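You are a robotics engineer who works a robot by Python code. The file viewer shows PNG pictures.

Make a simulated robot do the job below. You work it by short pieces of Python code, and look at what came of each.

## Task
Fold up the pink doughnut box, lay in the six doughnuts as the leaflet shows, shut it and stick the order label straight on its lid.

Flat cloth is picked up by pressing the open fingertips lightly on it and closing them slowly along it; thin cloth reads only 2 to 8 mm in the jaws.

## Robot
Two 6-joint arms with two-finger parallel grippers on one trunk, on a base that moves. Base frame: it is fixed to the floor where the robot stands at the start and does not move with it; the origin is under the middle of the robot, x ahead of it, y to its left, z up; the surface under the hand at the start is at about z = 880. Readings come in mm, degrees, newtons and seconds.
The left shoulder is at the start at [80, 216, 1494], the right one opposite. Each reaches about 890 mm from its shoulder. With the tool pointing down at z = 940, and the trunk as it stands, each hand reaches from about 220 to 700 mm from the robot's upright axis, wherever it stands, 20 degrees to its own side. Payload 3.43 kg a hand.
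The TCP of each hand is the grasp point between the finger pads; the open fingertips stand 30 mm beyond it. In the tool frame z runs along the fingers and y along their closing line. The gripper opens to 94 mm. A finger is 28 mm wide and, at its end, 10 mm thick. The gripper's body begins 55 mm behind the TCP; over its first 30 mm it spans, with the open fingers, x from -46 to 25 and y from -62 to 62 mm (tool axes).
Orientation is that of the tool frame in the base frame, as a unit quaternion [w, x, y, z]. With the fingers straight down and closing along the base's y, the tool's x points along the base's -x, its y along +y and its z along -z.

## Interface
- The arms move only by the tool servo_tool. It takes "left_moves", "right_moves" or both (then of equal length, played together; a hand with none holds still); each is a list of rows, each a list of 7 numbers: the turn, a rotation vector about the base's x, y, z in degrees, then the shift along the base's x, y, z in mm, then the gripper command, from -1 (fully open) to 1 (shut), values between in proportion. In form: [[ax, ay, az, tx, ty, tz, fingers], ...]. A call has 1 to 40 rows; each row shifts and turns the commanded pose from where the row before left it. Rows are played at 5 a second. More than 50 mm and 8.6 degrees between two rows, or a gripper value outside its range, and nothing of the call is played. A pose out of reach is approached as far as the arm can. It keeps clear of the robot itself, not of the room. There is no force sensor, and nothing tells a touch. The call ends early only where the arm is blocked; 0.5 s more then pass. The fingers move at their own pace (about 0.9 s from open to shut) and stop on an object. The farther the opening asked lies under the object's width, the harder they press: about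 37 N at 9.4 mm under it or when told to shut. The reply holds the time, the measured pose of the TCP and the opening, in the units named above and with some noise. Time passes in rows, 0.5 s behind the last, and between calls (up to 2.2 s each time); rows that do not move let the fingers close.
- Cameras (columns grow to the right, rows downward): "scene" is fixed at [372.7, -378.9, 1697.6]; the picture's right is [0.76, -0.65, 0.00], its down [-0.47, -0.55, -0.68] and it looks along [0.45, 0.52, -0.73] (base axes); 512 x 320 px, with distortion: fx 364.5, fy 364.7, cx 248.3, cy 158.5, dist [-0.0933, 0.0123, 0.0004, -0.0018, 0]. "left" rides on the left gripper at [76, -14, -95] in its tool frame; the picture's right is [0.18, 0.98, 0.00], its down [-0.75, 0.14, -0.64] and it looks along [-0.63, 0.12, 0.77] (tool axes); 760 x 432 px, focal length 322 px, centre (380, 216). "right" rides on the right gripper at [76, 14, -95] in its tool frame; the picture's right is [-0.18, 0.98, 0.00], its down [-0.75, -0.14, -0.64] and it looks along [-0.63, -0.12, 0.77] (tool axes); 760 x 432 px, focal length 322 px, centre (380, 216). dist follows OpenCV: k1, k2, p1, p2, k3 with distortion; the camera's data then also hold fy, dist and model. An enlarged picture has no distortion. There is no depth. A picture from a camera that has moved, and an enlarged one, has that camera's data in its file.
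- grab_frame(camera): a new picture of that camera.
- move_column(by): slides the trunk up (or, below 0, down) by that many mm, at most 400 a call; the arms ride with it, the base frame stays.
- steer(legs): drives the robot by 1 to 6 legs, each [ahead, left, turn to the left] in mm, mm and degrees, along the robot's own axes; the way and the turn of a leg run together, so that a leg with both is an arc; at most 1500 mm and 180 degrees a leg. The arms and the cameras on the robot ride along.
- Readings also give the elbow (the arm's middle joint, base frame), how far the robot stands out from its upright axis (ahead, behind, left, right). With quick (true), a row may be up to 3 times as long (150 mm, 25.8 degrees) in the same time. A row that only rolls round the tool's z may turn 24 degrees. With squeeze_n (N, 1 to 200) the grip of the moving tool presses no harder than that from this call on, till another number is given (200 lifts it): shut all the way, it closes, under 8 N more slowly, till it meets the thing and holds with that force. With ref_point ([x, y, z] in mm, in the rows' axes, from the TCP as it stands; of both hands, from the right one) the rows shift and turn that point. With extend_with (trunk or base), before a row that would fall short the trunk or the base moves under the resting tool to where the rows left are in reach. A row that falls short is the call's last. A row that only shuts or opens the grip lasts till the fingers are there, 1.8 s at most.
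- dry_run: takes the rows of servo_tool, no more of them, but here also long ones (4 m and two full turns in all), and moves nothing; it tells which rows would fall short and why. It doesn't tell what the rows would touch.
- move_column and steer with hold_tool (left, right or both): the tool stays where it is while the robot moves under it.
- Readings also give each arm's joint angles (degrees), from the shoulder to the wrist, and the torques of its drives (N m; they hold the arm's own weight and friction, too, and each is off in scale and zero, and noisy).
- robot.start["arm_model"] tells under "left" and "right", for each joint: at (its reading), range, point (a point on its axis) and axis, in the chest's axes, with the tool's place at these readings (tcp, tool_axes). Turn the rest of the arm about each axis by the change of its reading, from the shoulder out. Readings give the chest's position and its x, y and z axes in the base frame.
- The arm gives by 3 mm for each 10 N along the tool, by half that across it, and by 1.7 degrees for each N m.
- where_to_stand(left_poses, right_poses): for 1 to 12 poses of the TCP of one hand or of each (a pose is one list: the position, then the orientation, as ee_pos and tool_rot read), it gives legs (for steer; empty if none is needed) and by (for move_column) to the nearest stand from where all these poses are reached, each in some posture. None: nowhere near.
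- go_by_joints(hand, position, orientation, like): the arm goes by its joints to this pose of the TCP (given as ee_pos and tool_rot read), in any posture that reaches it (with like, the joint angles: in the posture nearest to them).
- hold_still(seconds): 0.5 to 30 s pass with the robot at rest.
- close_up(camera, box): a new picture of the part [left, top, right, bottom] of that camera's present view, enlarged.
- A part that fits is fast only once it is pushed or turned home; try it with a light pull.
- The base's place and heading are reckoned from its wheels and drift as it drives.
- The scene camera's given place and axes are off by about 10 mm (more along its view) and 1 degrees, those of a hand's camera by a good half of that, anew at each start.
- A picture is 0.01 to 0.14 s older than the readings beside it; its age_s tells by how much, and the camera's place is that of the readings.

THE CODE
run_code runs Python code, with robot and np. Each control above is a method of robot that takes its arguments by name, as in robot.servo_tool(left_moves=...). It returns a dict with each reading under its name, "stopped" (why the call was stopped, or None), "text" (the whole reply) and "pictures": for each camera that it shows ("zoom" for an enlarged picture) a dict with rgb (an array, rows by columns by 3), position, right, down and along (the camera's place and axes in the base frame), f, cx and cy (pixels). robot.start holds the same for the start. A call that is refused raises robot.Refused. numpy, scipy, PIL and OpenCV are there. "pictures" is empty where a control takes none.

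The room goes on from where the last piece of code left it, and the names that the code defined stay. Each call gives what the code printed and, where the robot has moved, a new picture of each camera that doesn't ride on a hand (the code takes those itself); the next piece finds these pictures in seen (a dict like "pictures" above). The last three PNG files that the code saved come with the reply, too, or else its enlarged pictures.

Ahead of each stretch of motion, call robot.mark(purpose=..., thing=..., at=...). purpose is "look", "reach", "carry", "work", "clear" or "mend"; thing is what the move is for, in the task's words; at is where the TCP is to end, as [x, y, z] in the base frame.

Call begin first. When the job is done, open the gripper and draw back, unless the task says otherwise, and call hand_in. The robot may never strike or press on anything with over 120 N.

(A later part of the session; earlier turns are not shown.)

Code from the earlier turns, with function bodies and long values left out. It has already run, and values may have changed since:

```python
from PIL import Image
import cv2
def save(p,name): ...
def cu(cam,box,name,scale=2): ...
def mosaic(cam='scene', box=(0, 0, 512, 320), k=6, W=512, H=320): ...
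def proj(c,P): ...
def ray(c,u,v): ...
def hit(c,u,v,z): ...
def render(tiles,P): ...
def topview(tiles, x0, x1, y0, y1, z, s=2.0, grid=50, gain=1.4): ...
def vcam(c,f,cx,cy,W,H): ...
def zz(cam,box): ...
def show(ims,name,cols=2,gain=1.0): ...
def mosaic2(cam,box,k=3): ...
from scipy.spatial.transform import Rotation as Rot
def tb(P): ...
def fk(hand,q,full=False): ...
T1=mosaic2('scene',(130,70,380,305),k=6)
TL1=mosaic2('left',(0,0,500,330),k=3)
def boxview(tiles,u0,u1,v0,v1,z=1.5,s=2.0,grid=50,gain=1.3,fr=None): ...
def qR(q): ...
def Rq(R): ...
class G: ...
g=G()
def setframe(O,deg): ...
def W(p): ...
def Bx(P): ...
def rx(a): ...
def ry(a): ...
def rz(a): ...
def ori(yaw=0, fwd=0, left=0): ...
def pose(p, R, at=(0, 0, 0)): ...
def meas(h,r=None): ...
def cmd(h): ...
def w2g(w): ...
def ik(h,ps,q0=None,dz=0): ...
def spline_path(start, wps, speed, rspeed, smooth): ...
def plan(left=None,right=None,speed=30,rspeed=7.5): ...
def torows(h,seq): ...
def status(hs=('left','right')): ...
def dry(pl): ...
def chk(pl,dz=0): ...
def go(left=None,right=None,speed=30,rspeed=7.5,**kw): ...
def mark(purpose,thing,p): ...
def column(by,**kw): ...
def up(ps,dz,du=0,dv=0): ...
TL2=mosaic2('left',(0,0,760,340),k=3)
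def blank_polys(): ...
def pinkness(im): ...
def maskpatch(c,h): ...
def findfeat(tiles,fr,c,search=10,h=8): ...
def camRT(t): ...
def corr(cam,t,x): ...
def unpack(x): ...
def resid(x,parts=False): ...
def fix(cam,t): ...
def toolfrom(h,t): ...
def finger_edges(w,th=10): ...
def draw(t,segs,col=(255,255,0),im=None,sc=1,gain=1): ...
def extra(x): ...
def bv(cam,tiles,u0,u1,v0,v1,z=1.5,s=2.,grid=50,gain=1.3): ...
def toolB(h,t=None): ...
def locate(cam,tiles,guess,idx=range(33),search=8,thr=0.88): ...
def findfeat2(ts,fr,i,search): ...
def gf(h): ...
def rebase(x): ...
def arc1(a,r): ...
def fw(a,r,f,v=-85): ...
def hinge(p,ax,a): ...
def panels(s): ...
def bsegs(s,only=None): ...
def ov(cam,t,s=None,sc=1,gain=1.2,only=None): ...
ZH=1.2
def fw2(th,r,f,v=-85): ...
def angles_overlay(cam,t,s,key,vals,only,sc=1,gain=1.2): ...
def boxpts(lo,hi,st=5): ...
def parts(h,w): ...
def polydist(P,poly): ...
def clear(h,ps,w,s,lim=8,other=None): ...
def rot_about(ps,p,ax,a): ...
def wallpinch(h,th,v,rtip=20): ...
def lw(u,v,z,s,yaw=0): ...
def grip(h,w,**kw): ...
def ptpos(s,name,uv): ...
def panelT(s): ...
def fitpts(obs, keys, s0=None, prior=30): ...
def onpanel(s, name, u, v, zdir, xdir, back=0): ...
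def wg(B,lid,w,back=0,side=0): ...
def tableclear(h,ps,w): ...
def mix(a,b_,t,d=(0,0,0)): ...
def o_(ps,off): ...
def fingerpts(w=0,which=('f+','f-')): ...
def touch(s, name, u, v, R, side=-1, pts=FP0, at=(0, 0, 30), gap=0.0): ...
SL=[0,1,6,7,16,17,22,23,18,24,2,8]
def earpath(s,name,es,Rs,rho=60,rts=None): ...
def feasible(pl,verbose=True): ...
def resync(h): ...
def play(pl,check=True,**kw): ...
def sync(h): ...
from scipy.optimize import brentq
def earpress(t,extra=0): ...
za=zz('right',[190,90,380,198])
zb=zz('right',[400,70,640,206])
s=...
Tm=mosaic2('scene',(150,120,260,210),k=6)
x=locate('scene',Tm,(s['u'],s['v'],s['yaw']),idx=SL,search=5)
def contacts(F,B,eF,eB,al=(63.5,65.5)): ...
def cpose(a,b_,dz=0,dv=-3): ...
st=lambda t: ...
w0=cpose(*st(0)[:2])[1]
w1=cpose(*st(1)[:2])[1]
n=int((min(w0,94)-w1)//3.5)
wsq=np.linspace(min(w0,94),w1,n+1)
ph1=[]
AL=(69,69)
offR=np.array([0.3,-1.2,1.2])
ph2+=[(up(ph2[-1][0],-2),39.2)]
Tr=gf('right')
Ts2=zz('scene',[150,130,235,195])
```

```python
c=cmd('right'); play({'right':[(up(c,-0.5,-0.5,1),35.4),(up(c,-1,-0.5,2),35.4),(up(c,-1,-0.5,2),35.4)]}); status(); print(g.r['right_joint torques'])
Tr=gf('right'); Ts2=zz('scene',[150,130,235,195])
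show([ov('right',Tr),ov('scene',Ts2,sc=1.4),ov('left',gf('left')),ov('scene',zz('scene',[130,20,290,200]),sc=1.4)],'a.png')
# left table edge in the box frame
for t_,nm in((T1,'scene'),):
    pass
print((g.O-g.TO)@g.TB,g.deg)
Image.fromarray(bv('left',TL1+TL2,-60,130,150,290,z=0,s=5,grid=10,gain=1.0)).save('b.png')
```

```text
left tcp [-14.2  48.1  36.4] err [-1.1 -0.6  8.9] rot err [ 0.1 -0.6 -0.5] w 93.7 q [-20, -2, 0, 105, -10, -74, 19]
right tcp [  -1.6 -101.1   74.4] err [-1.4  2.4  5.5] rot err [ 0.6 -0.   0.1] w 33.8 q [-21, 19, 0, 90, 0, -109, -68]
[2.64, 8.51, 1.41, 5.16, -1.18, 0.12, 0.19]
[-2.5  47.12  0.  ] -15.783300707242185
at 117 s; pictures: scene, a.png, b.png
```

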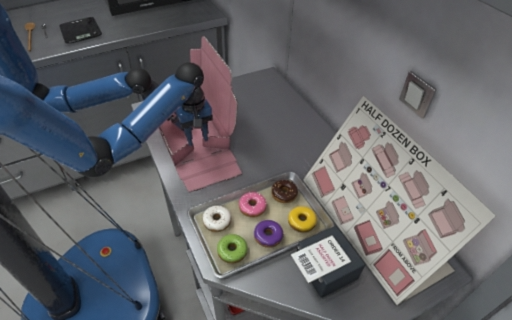

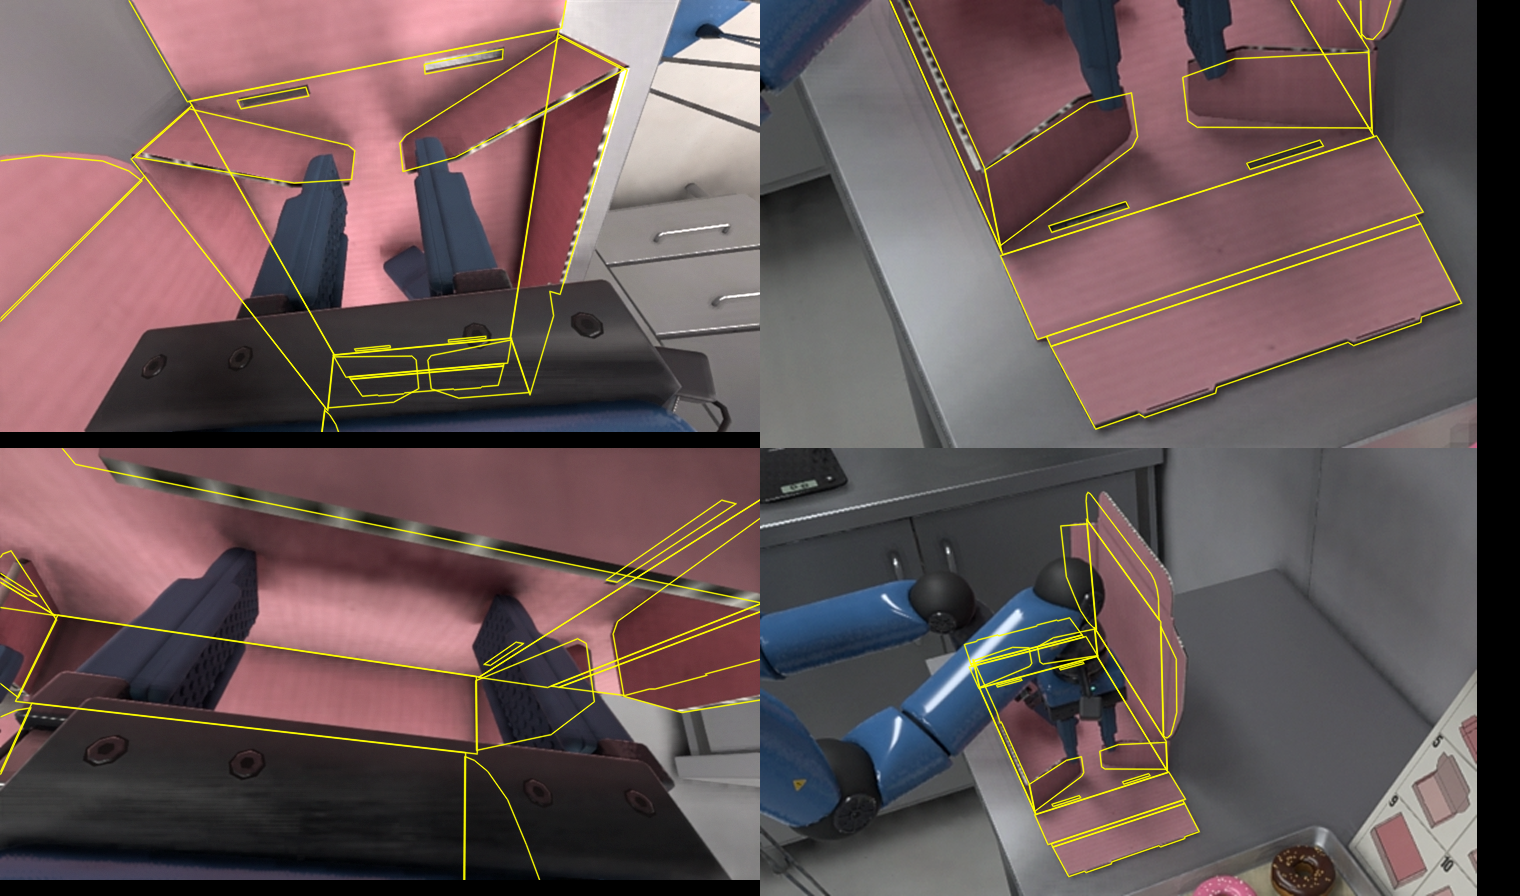

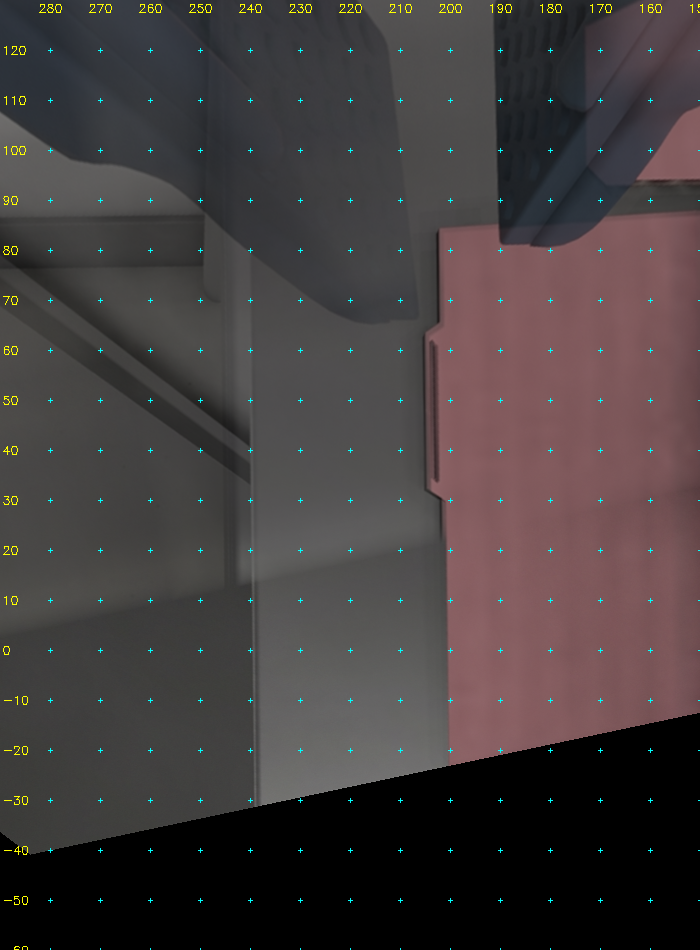

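```python
g.s.update(F=88.5,B=86.5,lid=-1,eFR=116,eBR=117)
def sidestate(n,al,ph):
    s={**g.s,'s'+n:al,'t'+n:ph/2,'i'+n:ph/2}
    for k in('eF'+n,'eB'+n): s[k]=max(s[k],np.interp(al,[65,90],[78,89.5]))
    return s
def rollpose(n,al,ph,tau,w,d,fwd=12,u=-4,edge=None):
    sv=1 if n=='L' else -1; R=ori(0,fwd,-sv*tau); s=sidestate(n,al,ph); T=panelT(s)['i'+n]
    if edge is not None:
        p=(T@[u,sv*246.8,0,1])[:3]; return pose(p,R,(0,-sv*(w/2+10),30-edge))
    at=(0,-sv*(w/2+5),30); pts=parts('left',w)['f-' if sv>0 else 'f+']; pts=pts[pts[:,2]>=10]
    # the tip's middle over distance d from the crease
    return touch(s,'i'+n,u,sv*(195.7+d),R,pts=pts,at=at,gap=-0.6)
ROLL=[(0,0,20,44,0,16),(8,6,24,44,0,16),(17,13,32,44,0,16),(28,22,36,44,0,16),(38,30,38,44,35,None),(52,44,38,44,35,None),(64,60,35,44,34,None),(73,78,29,44,33,None),(82,92,22,40,32,None),(89,101,15,35.5,31,None),(90,116,11,32,30,None),(90,132,7,28.5,31,None),(90,146,4,28.5,35,None),(90,157,2,25,40,None),(90,166,0,21.5,42,None)]
def rollseq(n,R_=None,**kw): return [(rollpose(n,al,ph,tau,w,d,edge=e,**kw),w) for al,ph,tau,w,d,e in (R_ or ROLL)]
RS=rollseq('L'); q=None
for (al,ph,*_),(ps,w) in zip(ROLL,RS):
    q,e=ik('left',ps,q); print(al,ph,'P',(ps[0]+ps[1]@[0,-w/2,30]).round(1),'O',(ps[0]+ps[1]@[0,w/2,30]).round(1),q.round()[[3,5]],round(e,1),clear('left',ps,w,sidestate('L',al,ph),5,other=('right',meas('right'),34)))
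```

```text
0 0 P [ -0.7 250.8 -18.1] O [ -0.7 292.2 -33.2] [ 81. -93.] 0.0 ['f+~table -39', 'f-~iL -1', 'f-~table -21', 'hands 310']
8 6 P [ -0.7 247.7   2.7] O [ -0.7 287.9 -15.2] [ 82. -96.] 0.0 ['f+~table -22', 'f-~iL -1', 'f-~table 0', 'hands 309']
17 13 P [ -0.7 237.9  25.3] O [ -0.7 275.2   2. ] [  81. -101.] 0.0 ['f+~table -6', 'f-~iL -0', 'hands 301']
28 22 P [ -0.7 220.7  50.2] O [ -0.7 256.3  24.3] [  84. -104.] 0.0 ['f-~iL -0', 'hands 277']
38 30 P [ -4.  204.7  66.3] O [ -4.  239.4  39.2] [  88. -106.] 0.0 ['f-~iL -1', 'hands 258']
52 44 P [ -4.  177.1  81.9] O [ -4.  211.7  54.9] [  93. -106.] 0.0 ['f-~iL -1', 'hands 227']
64 60 P [ -4.  148.2  83.9] O [ -4.  184.3  58.7] [  97. -105.] 0.0 ['f-~iL -1', 'hands 199']
73 78 P [ -4.  126.3  75.1] O [ -4.  164.8  53.8] [ 101. -103.] 0.0 ['f-~iL -1', 'hands 180']
82 92 P [ -4.  112.7  65.6] O [ -4.  149.8  50.7] [ 103. -101.] 0.0 ['f-~iL -1', 'hands 166']
89 101 P [ -4.  105.3  57.7] O [ -4.  139.6  48.5] [ 105. -101.] 0.0 ['f+~eFL 4', 'f+~sL 1', 'f+~tL 3', 'f-~iL -1', 'hands 147']
90 116 P [ -4.  105.8  49.6] O [ -4.  137.2  43.5] [ 104. -100.] 0.0 ['f+~eFL 2', 'f+~eBL 4', 'f+~sL -0', 'f+~tL 2', 'f-~iL -1', 'hands 140']
90 132 P [ -4.  107.7  40.9] O [ -4.  136.   37.4] [104. -99.] 0.0 ['f+~eFL 1', 'f+~eBL 1', 'f+~sL -1', 'f+~tL 1', 'f-~iL -1', 'hands 134']
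90 146 P [ -4.  109.8  31. ] O [ -4.  138.3  29.1] [103. -97.] 0.0 ['f+~eFL 3', 'f+~eBL 4', 'f+~sL 1', 'f+~tL 3', 'f-~iL -1', 'hands 132']
90 157 P [ -4.  113.1  21.7] O [ -4.  138.1  20.9] [101. -96.] 0.0 ['f+~eFL 3', 'f+~eBL 3', 'f+~sL 1', 'f+~tL 2', 'f-~iL -1', 'hands 128']
90 166 P [ -4.  118.4  16.5] O [ -4.  139.9  16.5] [101. -95.] 0.0 ['f+~eFL 5', 'f+~eBL 5', 'f+~sL 3', 'f+~tL 3', 'f-~iL -1', 'hands 124']
at 117 s; pictures: none, as the robot has not moved
```

```python
ROLL[1]=(8,6,20,44,0,16); RS=rollseq('L')
c=cmd('left'); pre=up(RS[0][0],0,0,10)
wl=[(up(c,22,1),94,12),(pose([-12,62,78],ori(0,27,-3),(0,0,30)),80),(pose([-8,180,82],ori(0,20,-12),(0,0,30)),44),(pose([-3,275,40],ori(0,13,-20),(0,0,30)),44),(pre,44,18)]
pl=plan(left=wl,speed=32); feasible(pl)
print([[c_ for c_ in clear('left',a,w,g.s,7) if 'table' not in c_] for a,w in pl['left']])
mark('reach','left side wall of the box',RS[0][0][0])
play(pl); status(); print(toolB('left')[0]-cmd('left')[0])
Tm=mosaic2('scene',(150,120,260,210),k=6); x=locate('scene',Tm,(0,0,0),idx=SL,search=5)
Tl=gf('left')
show([ov('left',Tl),ov('left',zz('left',[220,40,470,182])),ov('right',gf('right')),bv('left',[Tl],-60,60,190,290,z=1.2,s=3.5,grid=10,gain=1.1)],'a.png')
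```

```text
left 15 rows; ik err 0.0 margin 13 min [ -19   -2    0   80   -9 -102  -24] max [ 26  15   0 117  24 -75  19]
[['f+~base 4', 'f-~base 4'], [], [], [], [], [], [], [], [], [], [], [], [], ['f-~iL 1'], ['f-~iL 4']]
left tcp [ -9.8 292.5  -0. ] err [-2.9  0.9 -2. ] rot err [ 0.  -0.1 -0. ] w 43.7 q [26, 14, 0, 81, 23, -93, -24]
right tcp [ -0.3 -99.9  72.4] err [-0.1  3.5  3.5] rot err [0.2 0.1 0.1] w 34.4 q [-21, 19, 0, 90, 0, -109, -67]
[-2.25  0.67 -1.55]
scene 6 pose [ 1.29 -3.16  0.17] med 0.18221861667131378
at 121 s; pictures: scene, a.png
```

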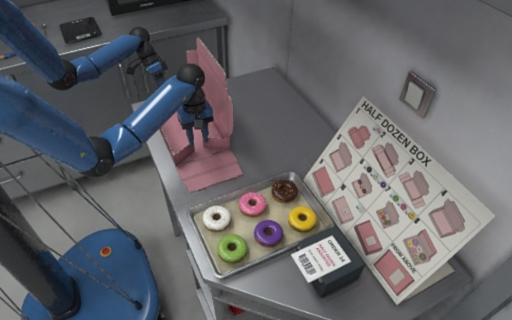

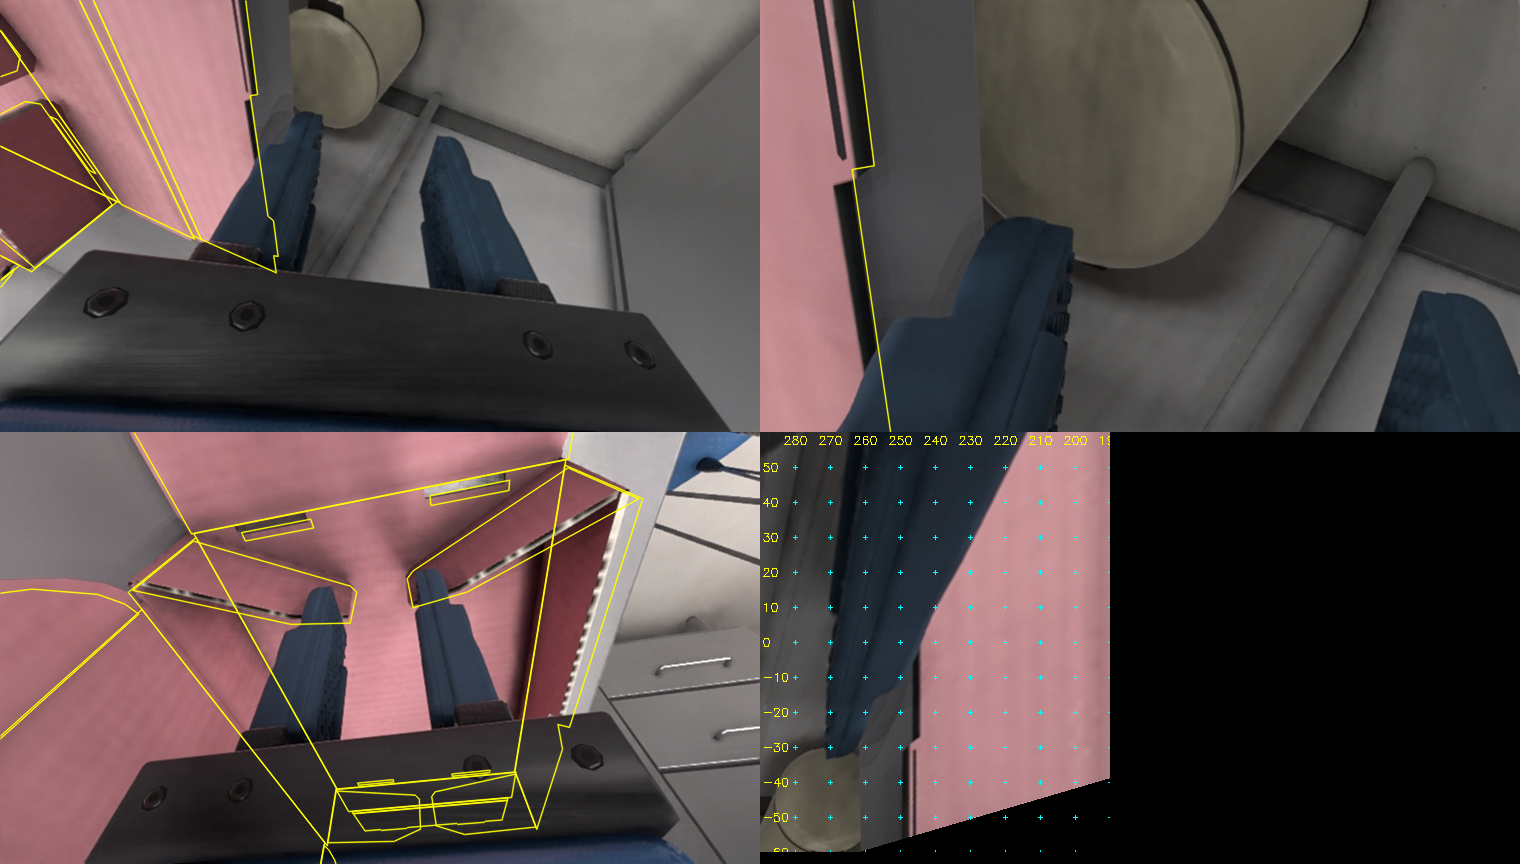

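```python
rebase(x); sync('left'); g.s.update(F=90,B=88,eFR=119,eBR=119)
offL=np.array([0,0.7,0.])
H=[(0,0,13,44,0,15.5),(3,2,13,44,0,15.5),(6,4.5,13,44,0,15.5),(9,7,18,44,0,15.5),(13,10,27,44,0,15.5),(17,13,33,44,0,15.5)]
HS=[(o_(p,offL),w) for p,w in rollseq('L',H)]
print([ (p[0]+p[1]@[0,-32,30]).round(1).tolist() for p,w in HS])
mark('work','left side wall of the box',HS[-1][0][0])
go(left=[(HS[0][0],44,4)]+[(p,w,5) for p,w in HS[1:]],rspeed=5)
s1=sidestate('L',17,13)
show([ov('left',gf('left'),s1),ov('left',zz('left',[200,40,450,182]),s1),ov('right',gf('right'),s1),ov('scene',zz('scene',[120,60,230,130]),s1,sc=1.4)],'a.png')
```

```text
[[-0.8, 244.1, -14.8], [-0.8, 243.9, -7.1], [-0.8, 243.1, 1.1], [-0.8, 240.4, 9.5], [-0.8, 235.3, 20.6], [-0.8, 230.1, 31.2]]
left tcp [ -6.1 272.3  37.8] err [ 0.9 -0.7 -0.6] rot err [0.2 0.  0. ] w 43.6 q [28, 16, 0, 82, 35, -101, -20]
at 124 s; pictures: scene, a.png
```

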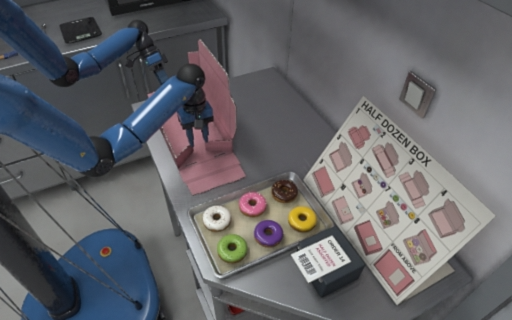

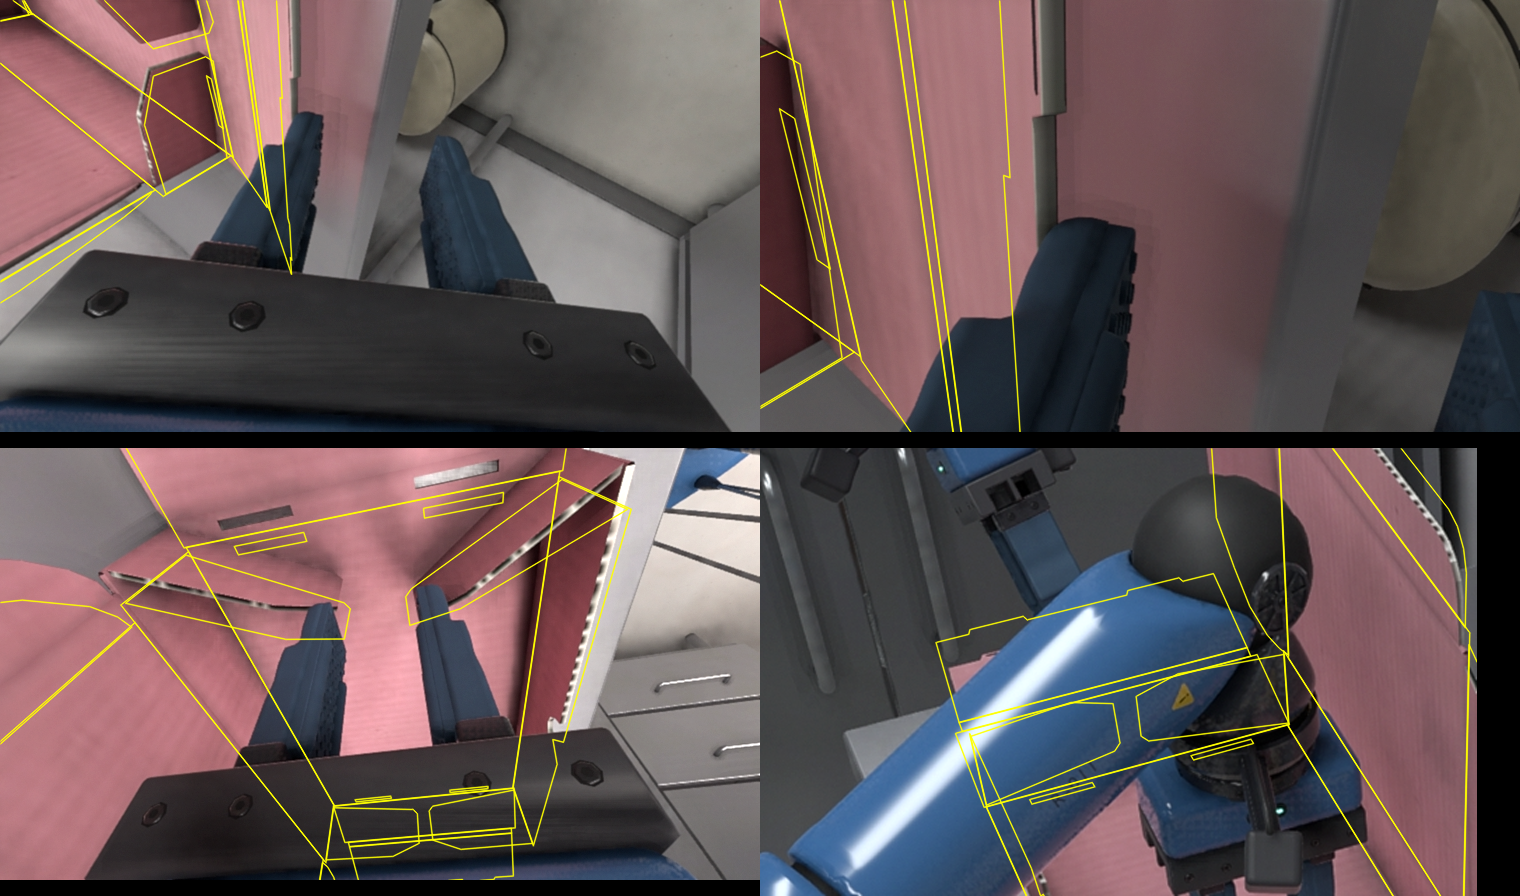

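```python
Tm=mosaic2('scene',(150,120,260,210),k=6); x=locate('scene',Tm,(0,-11,0),idx=SL,search=7); x=locate('scene',Tm,x,idx=SL,search=4)
status(); print(g.r['right_joint torques'])
s1={**g.s,'u':x[0],'v':x[1],'yaw':x[2],'eFR':124,'eBR':124}
show([ov('right',zz('right',[270,110,500,240]),s1,gain=1.4),ov('scene',zz('scene',[170,130,230,175]),s1,sc=1.4)],'a.png')
```

```text
scene 6 pose [  2.71 -12.37   0.24] med 0.11598792870378816
scene 6 pose [  2.52 -12.37   0.29] med 0.16924865802158706
left tcp [ -6.1 272.3  37.8] err [ 0.9 -0.7 -0.6] rot err [0.2 0.  0. ] w 43.6 q [28, 16, 0, 82, 35, -101, -20]
right tcp [ -1.3 -99.   72.7] err [0.4 1.3 3.8] rot err [-0.1  0.2 -0.1] w 35.3 q [-21, 19, 0, 89, 0, -109, -68]
[1.27, 9.03, 1.52, 6.65, 0.19, 0.2, 0.14]
at 124 s; pictures: a.png
```

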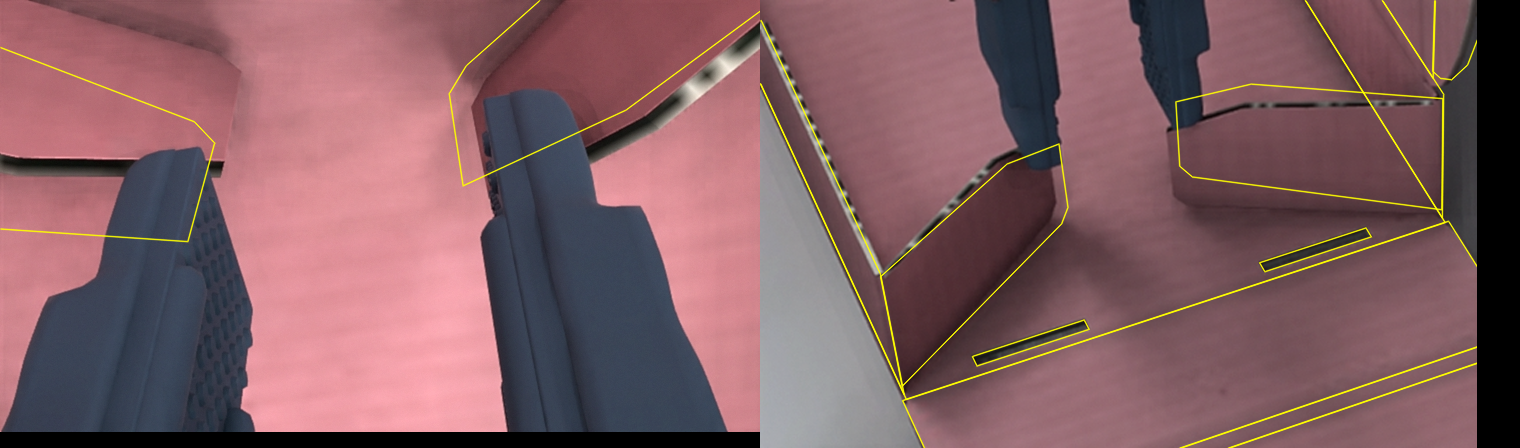

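```python
rebase(x); g.s.update(F=90,B=88.5,eFR=126,eBR=113,eFL=79,eBL=80)
sync('left')
LA=pose([0.5,140,58],ori(0,2),(0,0,30))
pl=plan(left=[(pose([-2,240,60],ori(0,10,-24),(0,0,30)),44),(pose([0,185,72],ori(0,5,-8),(0,0,30)),44),(LA,44,20)],speed=28); feasible(pl)
print([[c_ for c_ in clear('left',a,w,g.s,9,other=('right',meas('right'),35))] for a,w in pl['left']])
mark('mend','left ears of the box',pose([0.5,133,2],ori(),(0,0,30))[0])
play(pl); status(); print(toolB('left')[0]-cmd('left')[0])
Tl=gf('left'); za=zz('left',[230,20,530,190])
show([ov('left',Tl),ov('left',za)],'a.png')
```

```text
left 7 rows; ik err 0.0 margin 4 min [  -5   13    0   89    0 -111  -16] max [  25   15    0  101   31 -104    4]
[['hands 278'], ['hands 258'], ['hands 232'], ['hands 198'], ['hands 171'], ['hands 142'], ['hands 111']]
left tcp [  1.5 138.   89.9] err [ 2.  -2.   1.9] rot err [-0.1 -0.1  0.1] w 44.0 q [-5, 16, 0, 98, 0, -111, 4]
right tcp [ -3.8 -86.6  70.6] err [1.  1.3 1.7] rot err [ 0.   0.3 -0.1] w 35.3 q [-21, 19, 0, 89, 0, -108, -67]
[ 1.39 -2.4   1.82]
at 126 s; pictures: scene, a.png
```

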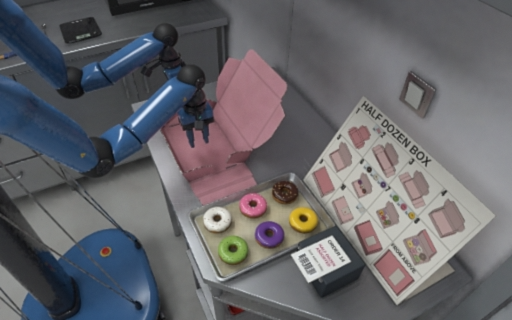

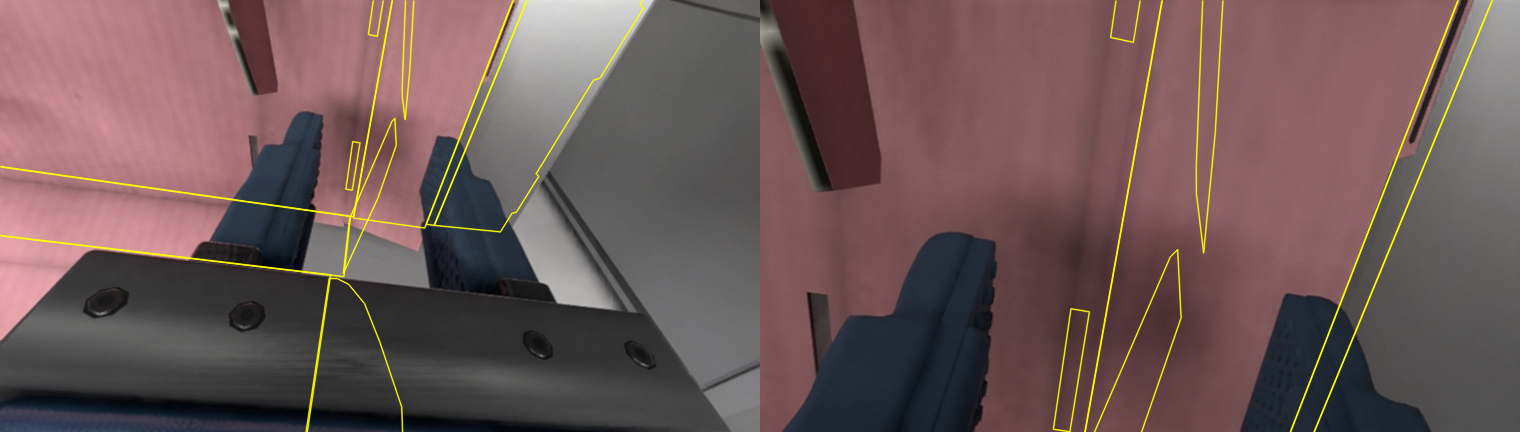

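```python
Ts=zz('scene',[150,100,290,230]); Tr=gf('right')
show([cv2.resize(np.asarray(Ts['rgb']),None,fx=2,fy=2,interpolation=cv2.INTER_CUBIC)],'a.png',gain=1.3); show([Tr,cv2.resize(np.asarray(zz('scene',[175,160,265,215])['rgb']),None,fx=1.4,fy=1.4,interpolation=cv2.INTER_CUBIC)],'b.png',gain=1.2)
```

```text
at 126 s; pictures: a.png, b.png
```

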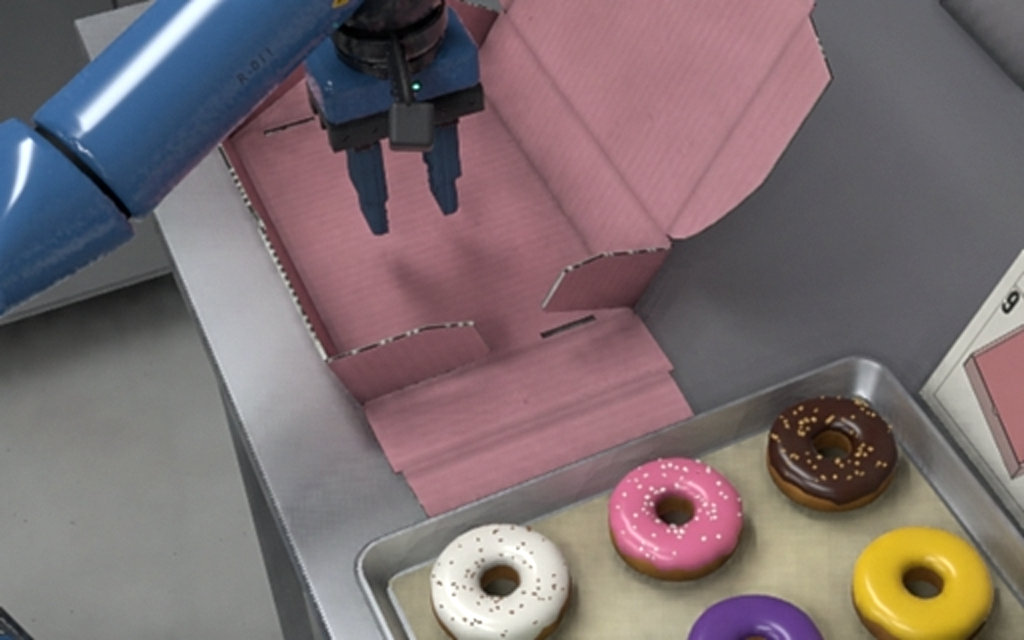

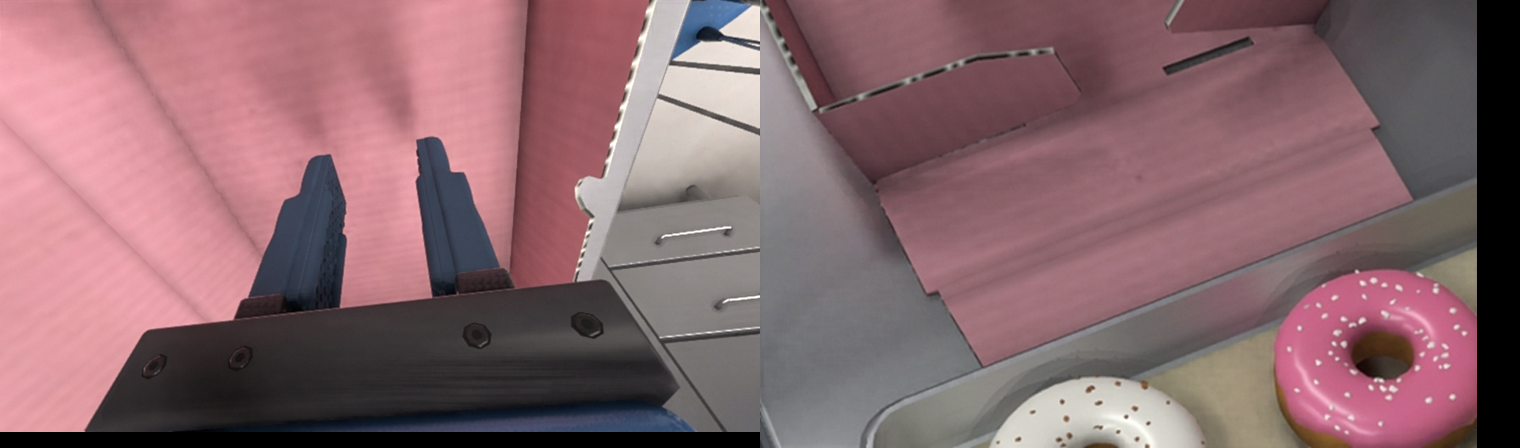

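```python
Tz=zz('scene',[175,160,265,215])
s=fitpts([('scene',Tz,1.4,[('base',(47.3,-129.5,1),(1208-760,56)),('sR',(-90.5,-189.5,1),(927-760,294)),('sR',(90.5,-189.5,1),(1379-760,126)),('F',(-142,-133.5),(815-760,110)),('eFR',(-136,-193.5),(968-760,60)),('eFR',(-124.3,-218),(1052-760,50)),('eFR',(-96.5,-218),(1081-760,92)),('eBR',(96.5,-218),(1166-760,26))]),
 ('scene',Ts,2,[('base',(-47.3,129.5,1),(288,126)),('B',(142.5,-133.5),(670,243)),('eBR',(124.3,-218),(566,270)),('wR',(295.5,-169),(831,78))]),
 ('left',Tl,1,[('iL',(83.6,246.8,1),(418,251)),('eFL',(-124.3,218),(256,94)),('eFL',(-96.5,218),(277,91))])],['u','v','yaw','F','B','eFR','eBR','eFL','lid'],{**g.s,'v':-50,'F':63,'B':60,'eFR':80,'eBR':80})
Tm=mosaic2('scene',(150,110,270,210),k=6); x=locate('scene',Tm,(s['u'],s['v'],s['yaw']),idx=SL,search=5)
a=boxview([fix('scene',t) for t in T1],-150,230,-500,-230,z=22,s=2,grid=50,fr=(g.TO,g.TB[:,0],g.TB[:,1]))
Tt=mosaic2('scene',(180,165,340,290),k=6)
b2=boxview([fix('scene',t) for t in Tt],-150,230,-500,-230,z=22,s=2,grid=50,fr=(g.TO,g.TB[:,0],g.TB[:,1]))
show([a,b2],'a.png')
```

```text
{'u': 9.88, 'v': -61.88, 'yaw': 1.12, 'F': 70.52, 'B': 57.72, 'eFR': 76.36, 'eBR': 78.02, 'eFL': 75.92, 'lid': 0.48} res [ -0.    0.2  -0.3   0.    0.2  -0.5  -0.9   0.9   2.6  -0.5  -0.3   0.4  -0.5  -0.    0.5  -0.5   0.3   0.    1.4   1.7  -1.    0.9   0.1  -0.2   2.7 -18.1
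   0.4   0.4  -0.3   0.8]
scene 3 pose [ 10.64 -61.24   1.06] med 0.09669256044423236
at 126 s; pictures: a.png
```

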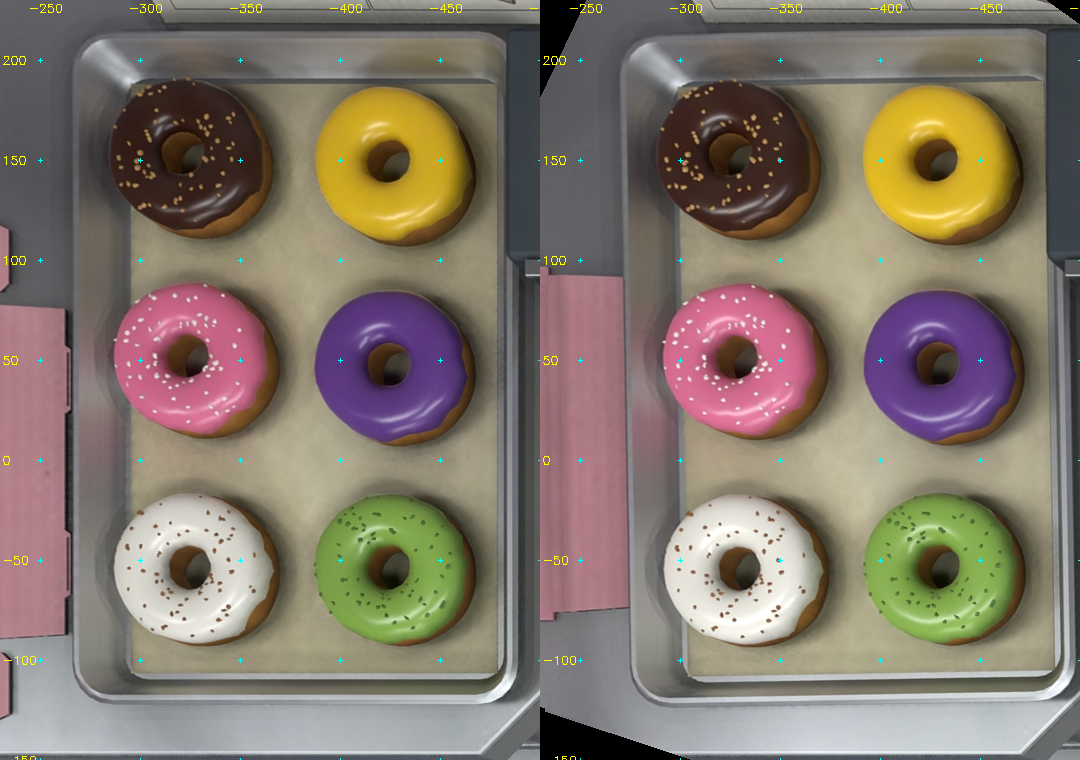

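```python
rebase([10.3,-61.5,1.08]); g.s=dict(F=70.5,B=57.7,lid=0,wL=36,eFR=76.5,eBR=78,eFL=76,eBL=79)
sync('left'); sync('right'); offR=np.array([0,0,1.0])
def st2(t):
    al=np.interp(t,[0,0.3,1],[63,67,71]); return contacts(70.5+20*t,57.7+32.8*t,76.5+11.5*t,78+10*t,(al,al))
for t in np.linspace(0,1,6): p,w=cpose(*st2(t)[:2],dv=-2); print((p[0]+30*p[1][:,2]).round(1),round(w,1))
P0=cpose(*st2(0)[:2],dv=-2)[0]
LA=pose([0.5,141,84],ori(0,6),(0,0,30))
c=cmd('right')
pl=plan(right=[(pose([2,-45,72],ori(90,3),(0,0,30)),50),(pose([6,-100,84],ori(90,5),(0,0,30)),80),(up(P0,13),94)],left=[(pose([-2,180,84],ori(0,6),(0,0,30)),44),(LA,44)],speed=25); feasible(pl)
print([clear('right',a,w,g.s,5) for a,w in pl['right']],[clear('left',a,w,g.s,6) for a,w in pl['left']])
mark('mend','right ears of the box',P0[0])
play(pl); status()
show([ov('right',gf('right')),ov('left',gf('left')),ov('scene',zz('scene',[160,135,245,200]),sc=1.4)],'a.png')
```

```text
[   7.4 -148.9   69.6] 92.6
[   5.6 -147.1   66.1] 73.7
[   3.9 -144.9   61.5] 57.2
[   2.4 -142.5   56.2] 43.4
[   1.1 -140.1   50.1] 30.9
[   0.  -137.5   43.3] 20.0
left 6 rows; ik err 0.0 margin 3 min [ -13   15    0  100   -1 -112    5] max [  -6   16    0  103    0 -112   12]
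right 6 rows; ik err 0.0 margin 2 min [ -20   17    0   92   -1 -113  -84] max [  -6   19    0  100    0 -110  -70]
[[], [], [], [], [], []] [[], [], [], [], [], []]
left tcp [ -4.2 144.2 114.7] err [-1.6  3.2  0.8] rot err [-0.1  0.1 -0. ] w 44.0 q [-13, 16, 0, 101, -1, -112, 12]
right tcp [   4.8 -146.6  116.4] err [-0.4  2.3  3.9] rot err [0.  0.  0.3] w 93.8 q [-6, 17, 0, 100, 0, -113, -85]
at 128 s; pictures: scene, a.png
```

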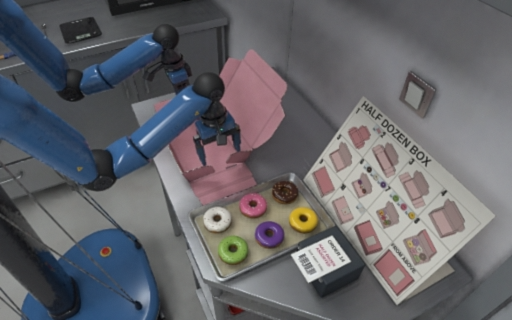

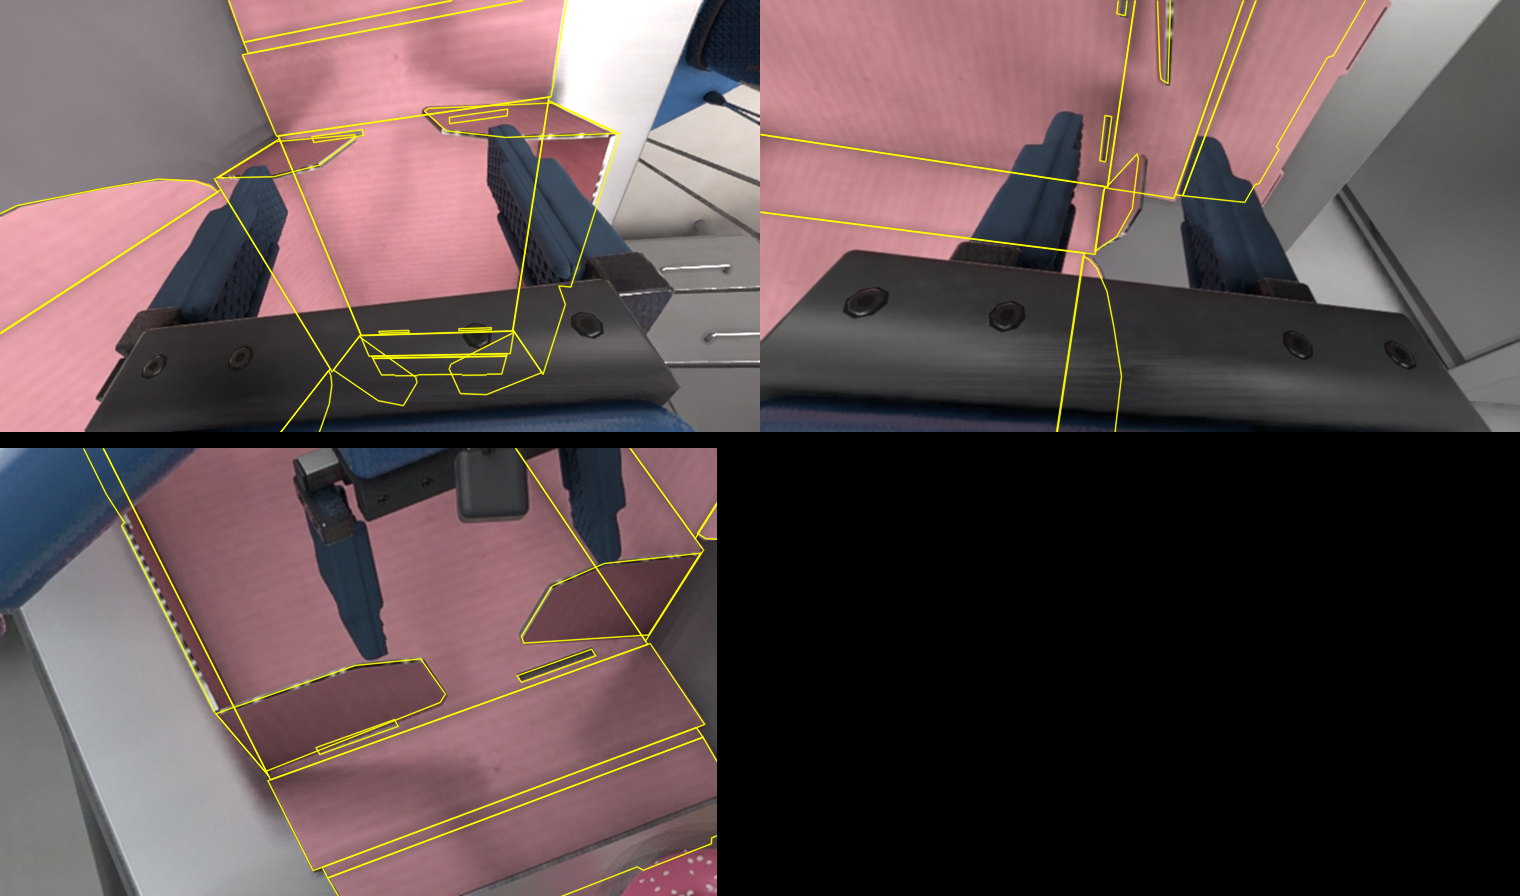

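```python
def sync(h,k=0.85):
    t=gf(h); P,R=toolfrom(h,t); P=(P+np.array(g.r[h+'_ee_pos']))/2; d=P-g.cmd[h][0]
    Rm=Rot.from_matrix([R,qR(g.r[h+'_tool_rot']),g.cmd[h][1]]).mean().as_matrix()
    g.cmd[h]=(g.cmd[h][0]+k*d,Rm); return (d@g.B).round(1)
print(sync('right',0.7),sync('left',0.7))
offR=np.array([0,0,0.5])
wq=np.linspace(92.6,20,19)[1:]
ph=[]
for w in wq:
    t=brentq(lambda t:cpose(*st2(t)[:2])[1]-w,-0.1,1.1); ph.append((cpose(*st2(t)[:2],dz=-2,dv=-2)[0],w))
P0=cpose(*st2(0)[:2],dv=-2)[0]
mark('work','front and back walls of the box',ph[-1][0][0])
play({'right':[(up(P0,6),94),(up(P0,1),94),(up(P0,-2),94)]+ph+[(up(ph[-1][0],-1),20)]}); status(); print(g.r['right_joint torques'])
g.s.update(F=89,B=89,eFR=88,eBR=88)
Tr=gf('right'); Tl=gf('left'); Ts=zz('scene',[160,135,245,200]); za=zz('left',[260,30,520,230])
show([ov('right',Tr),ov('left',Tl),ov('scene',Ts,sc=1.4),ov('left',za)],'a.png')
```

```text
[0.4 1.6 3.2] [-1.1  3.4 -0. ]
left tcp [ -4.6 144.5 115.9] err [-1.2  1.1  2. ] rot err [-0. -0.  0.] w 44.0 q [-13, 16, 0, 101, -1, -112, 12]
right tcp [  -0.1 -139.4   73.6] err [-0.1 -1.9  3.8] rot err [ 0.1 -0.2 -0.1] w 17.5 q [-6, 17, 0, 93, 0, -110, -83]
[1.37, 6.57, 1.54, 4.01, 0.64, 0.41, 0.1]
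at 133 s; pictures: scene, a.png
```

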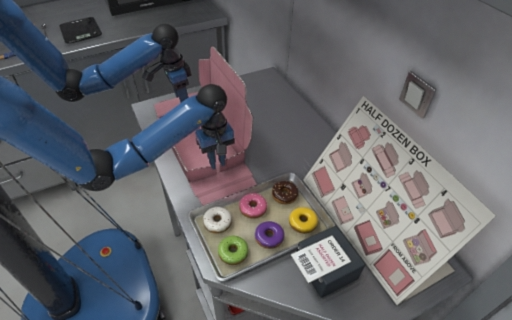

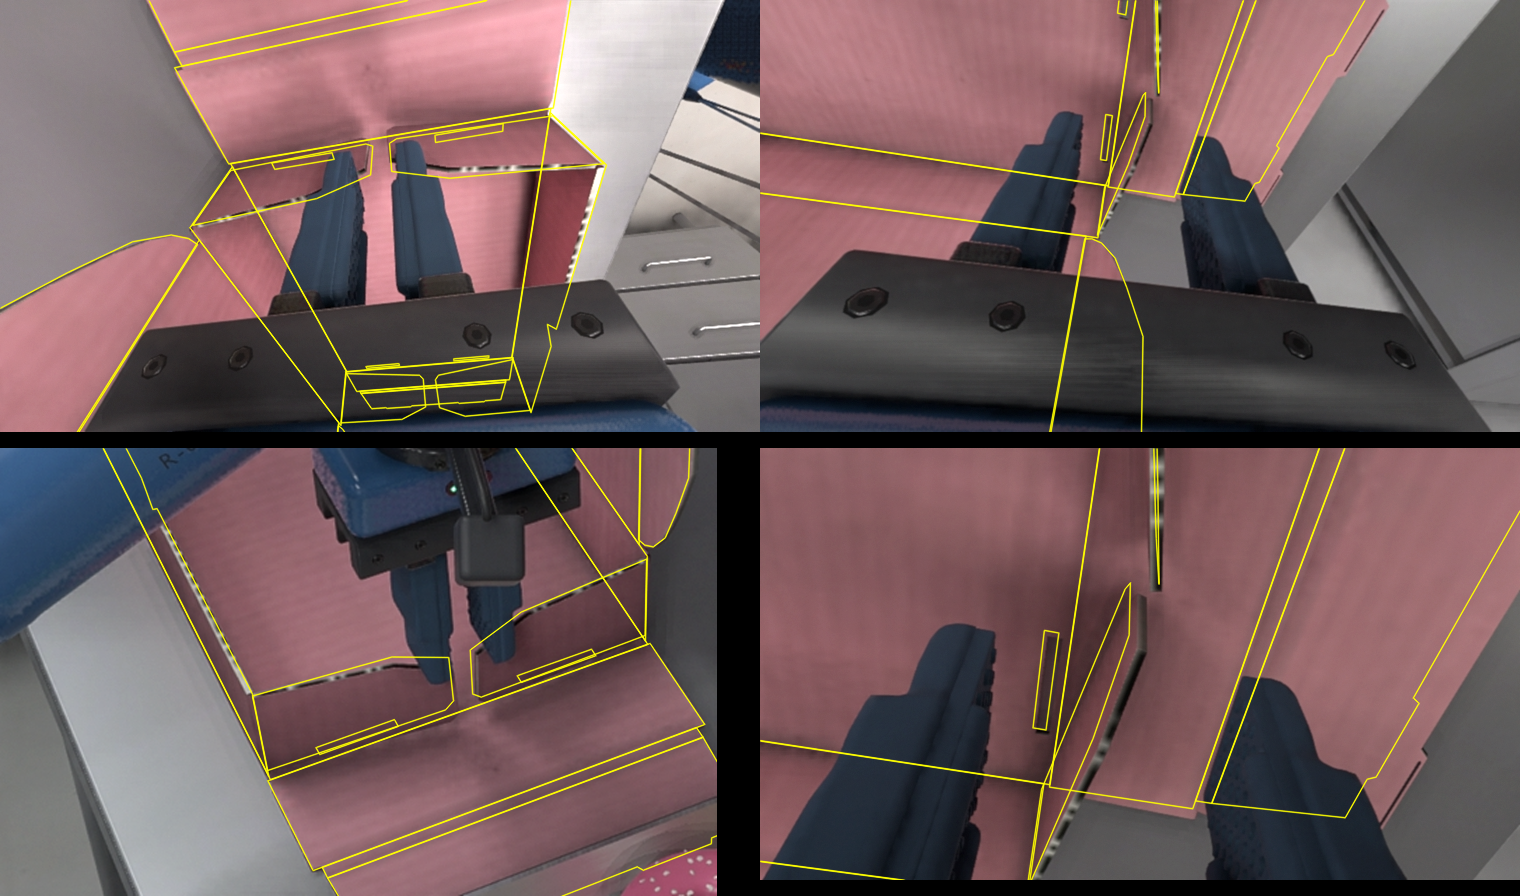

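```python
offL=np.array([0.8,-0.8,-0.8])
lp=lambda v,z,f=0:pose(np.array([0,v,z])+offL,ori(0,f),(0,0,30))
mark('reach','left ears of the box',lp(133,0)[0])
go(left=[(lp(145,58,3),44,16),(lp(145,8),44,16)])
ims=[ov('left',zz('left',[230,30,530,230]))]
play({'left':[(lp(141,7),36),(lp(137,6.5),27),(lp(134,6),18),(lp(133,6),10),(lp(133,6),0),(lp(133,6),0),(lp(133,6),0),(lp(133,6),0),(lp(133,2),0),(lp(133,-1.5),0)]}); status()
g.s.update(eFL=90,eBL=90)
show(ims+[ov('left',zz('left',[230,30,530,230])),ov('right',gf('right')),ov('left',gf('left'))],'a.png')
```

```text
left tcp [ -0.2 144.2  37.9] err [-1.  -0.   0.7] rot err [ 0.2 -0.1 -0.1] w 44.0 q [-12, 17, 0, 86, 0, -103, 12]
left tcp [  0.5 129.3  33.8] err [-0.3 -2.9  6.1] rot err [-0.2 -0.3 -0.1] w 6.5 q [-14, 18, 0, 84, 0, -102, 14]
right tcp [  -0.4 -139.8   73.5] err [-0.4 -2.3  3.7] rot err [ 0.2 -0.7  0. ] w 17.3 q [-6, 17, 0, 93, 0, -109, -83]
at 137 s; pictures: scene, a.png
```

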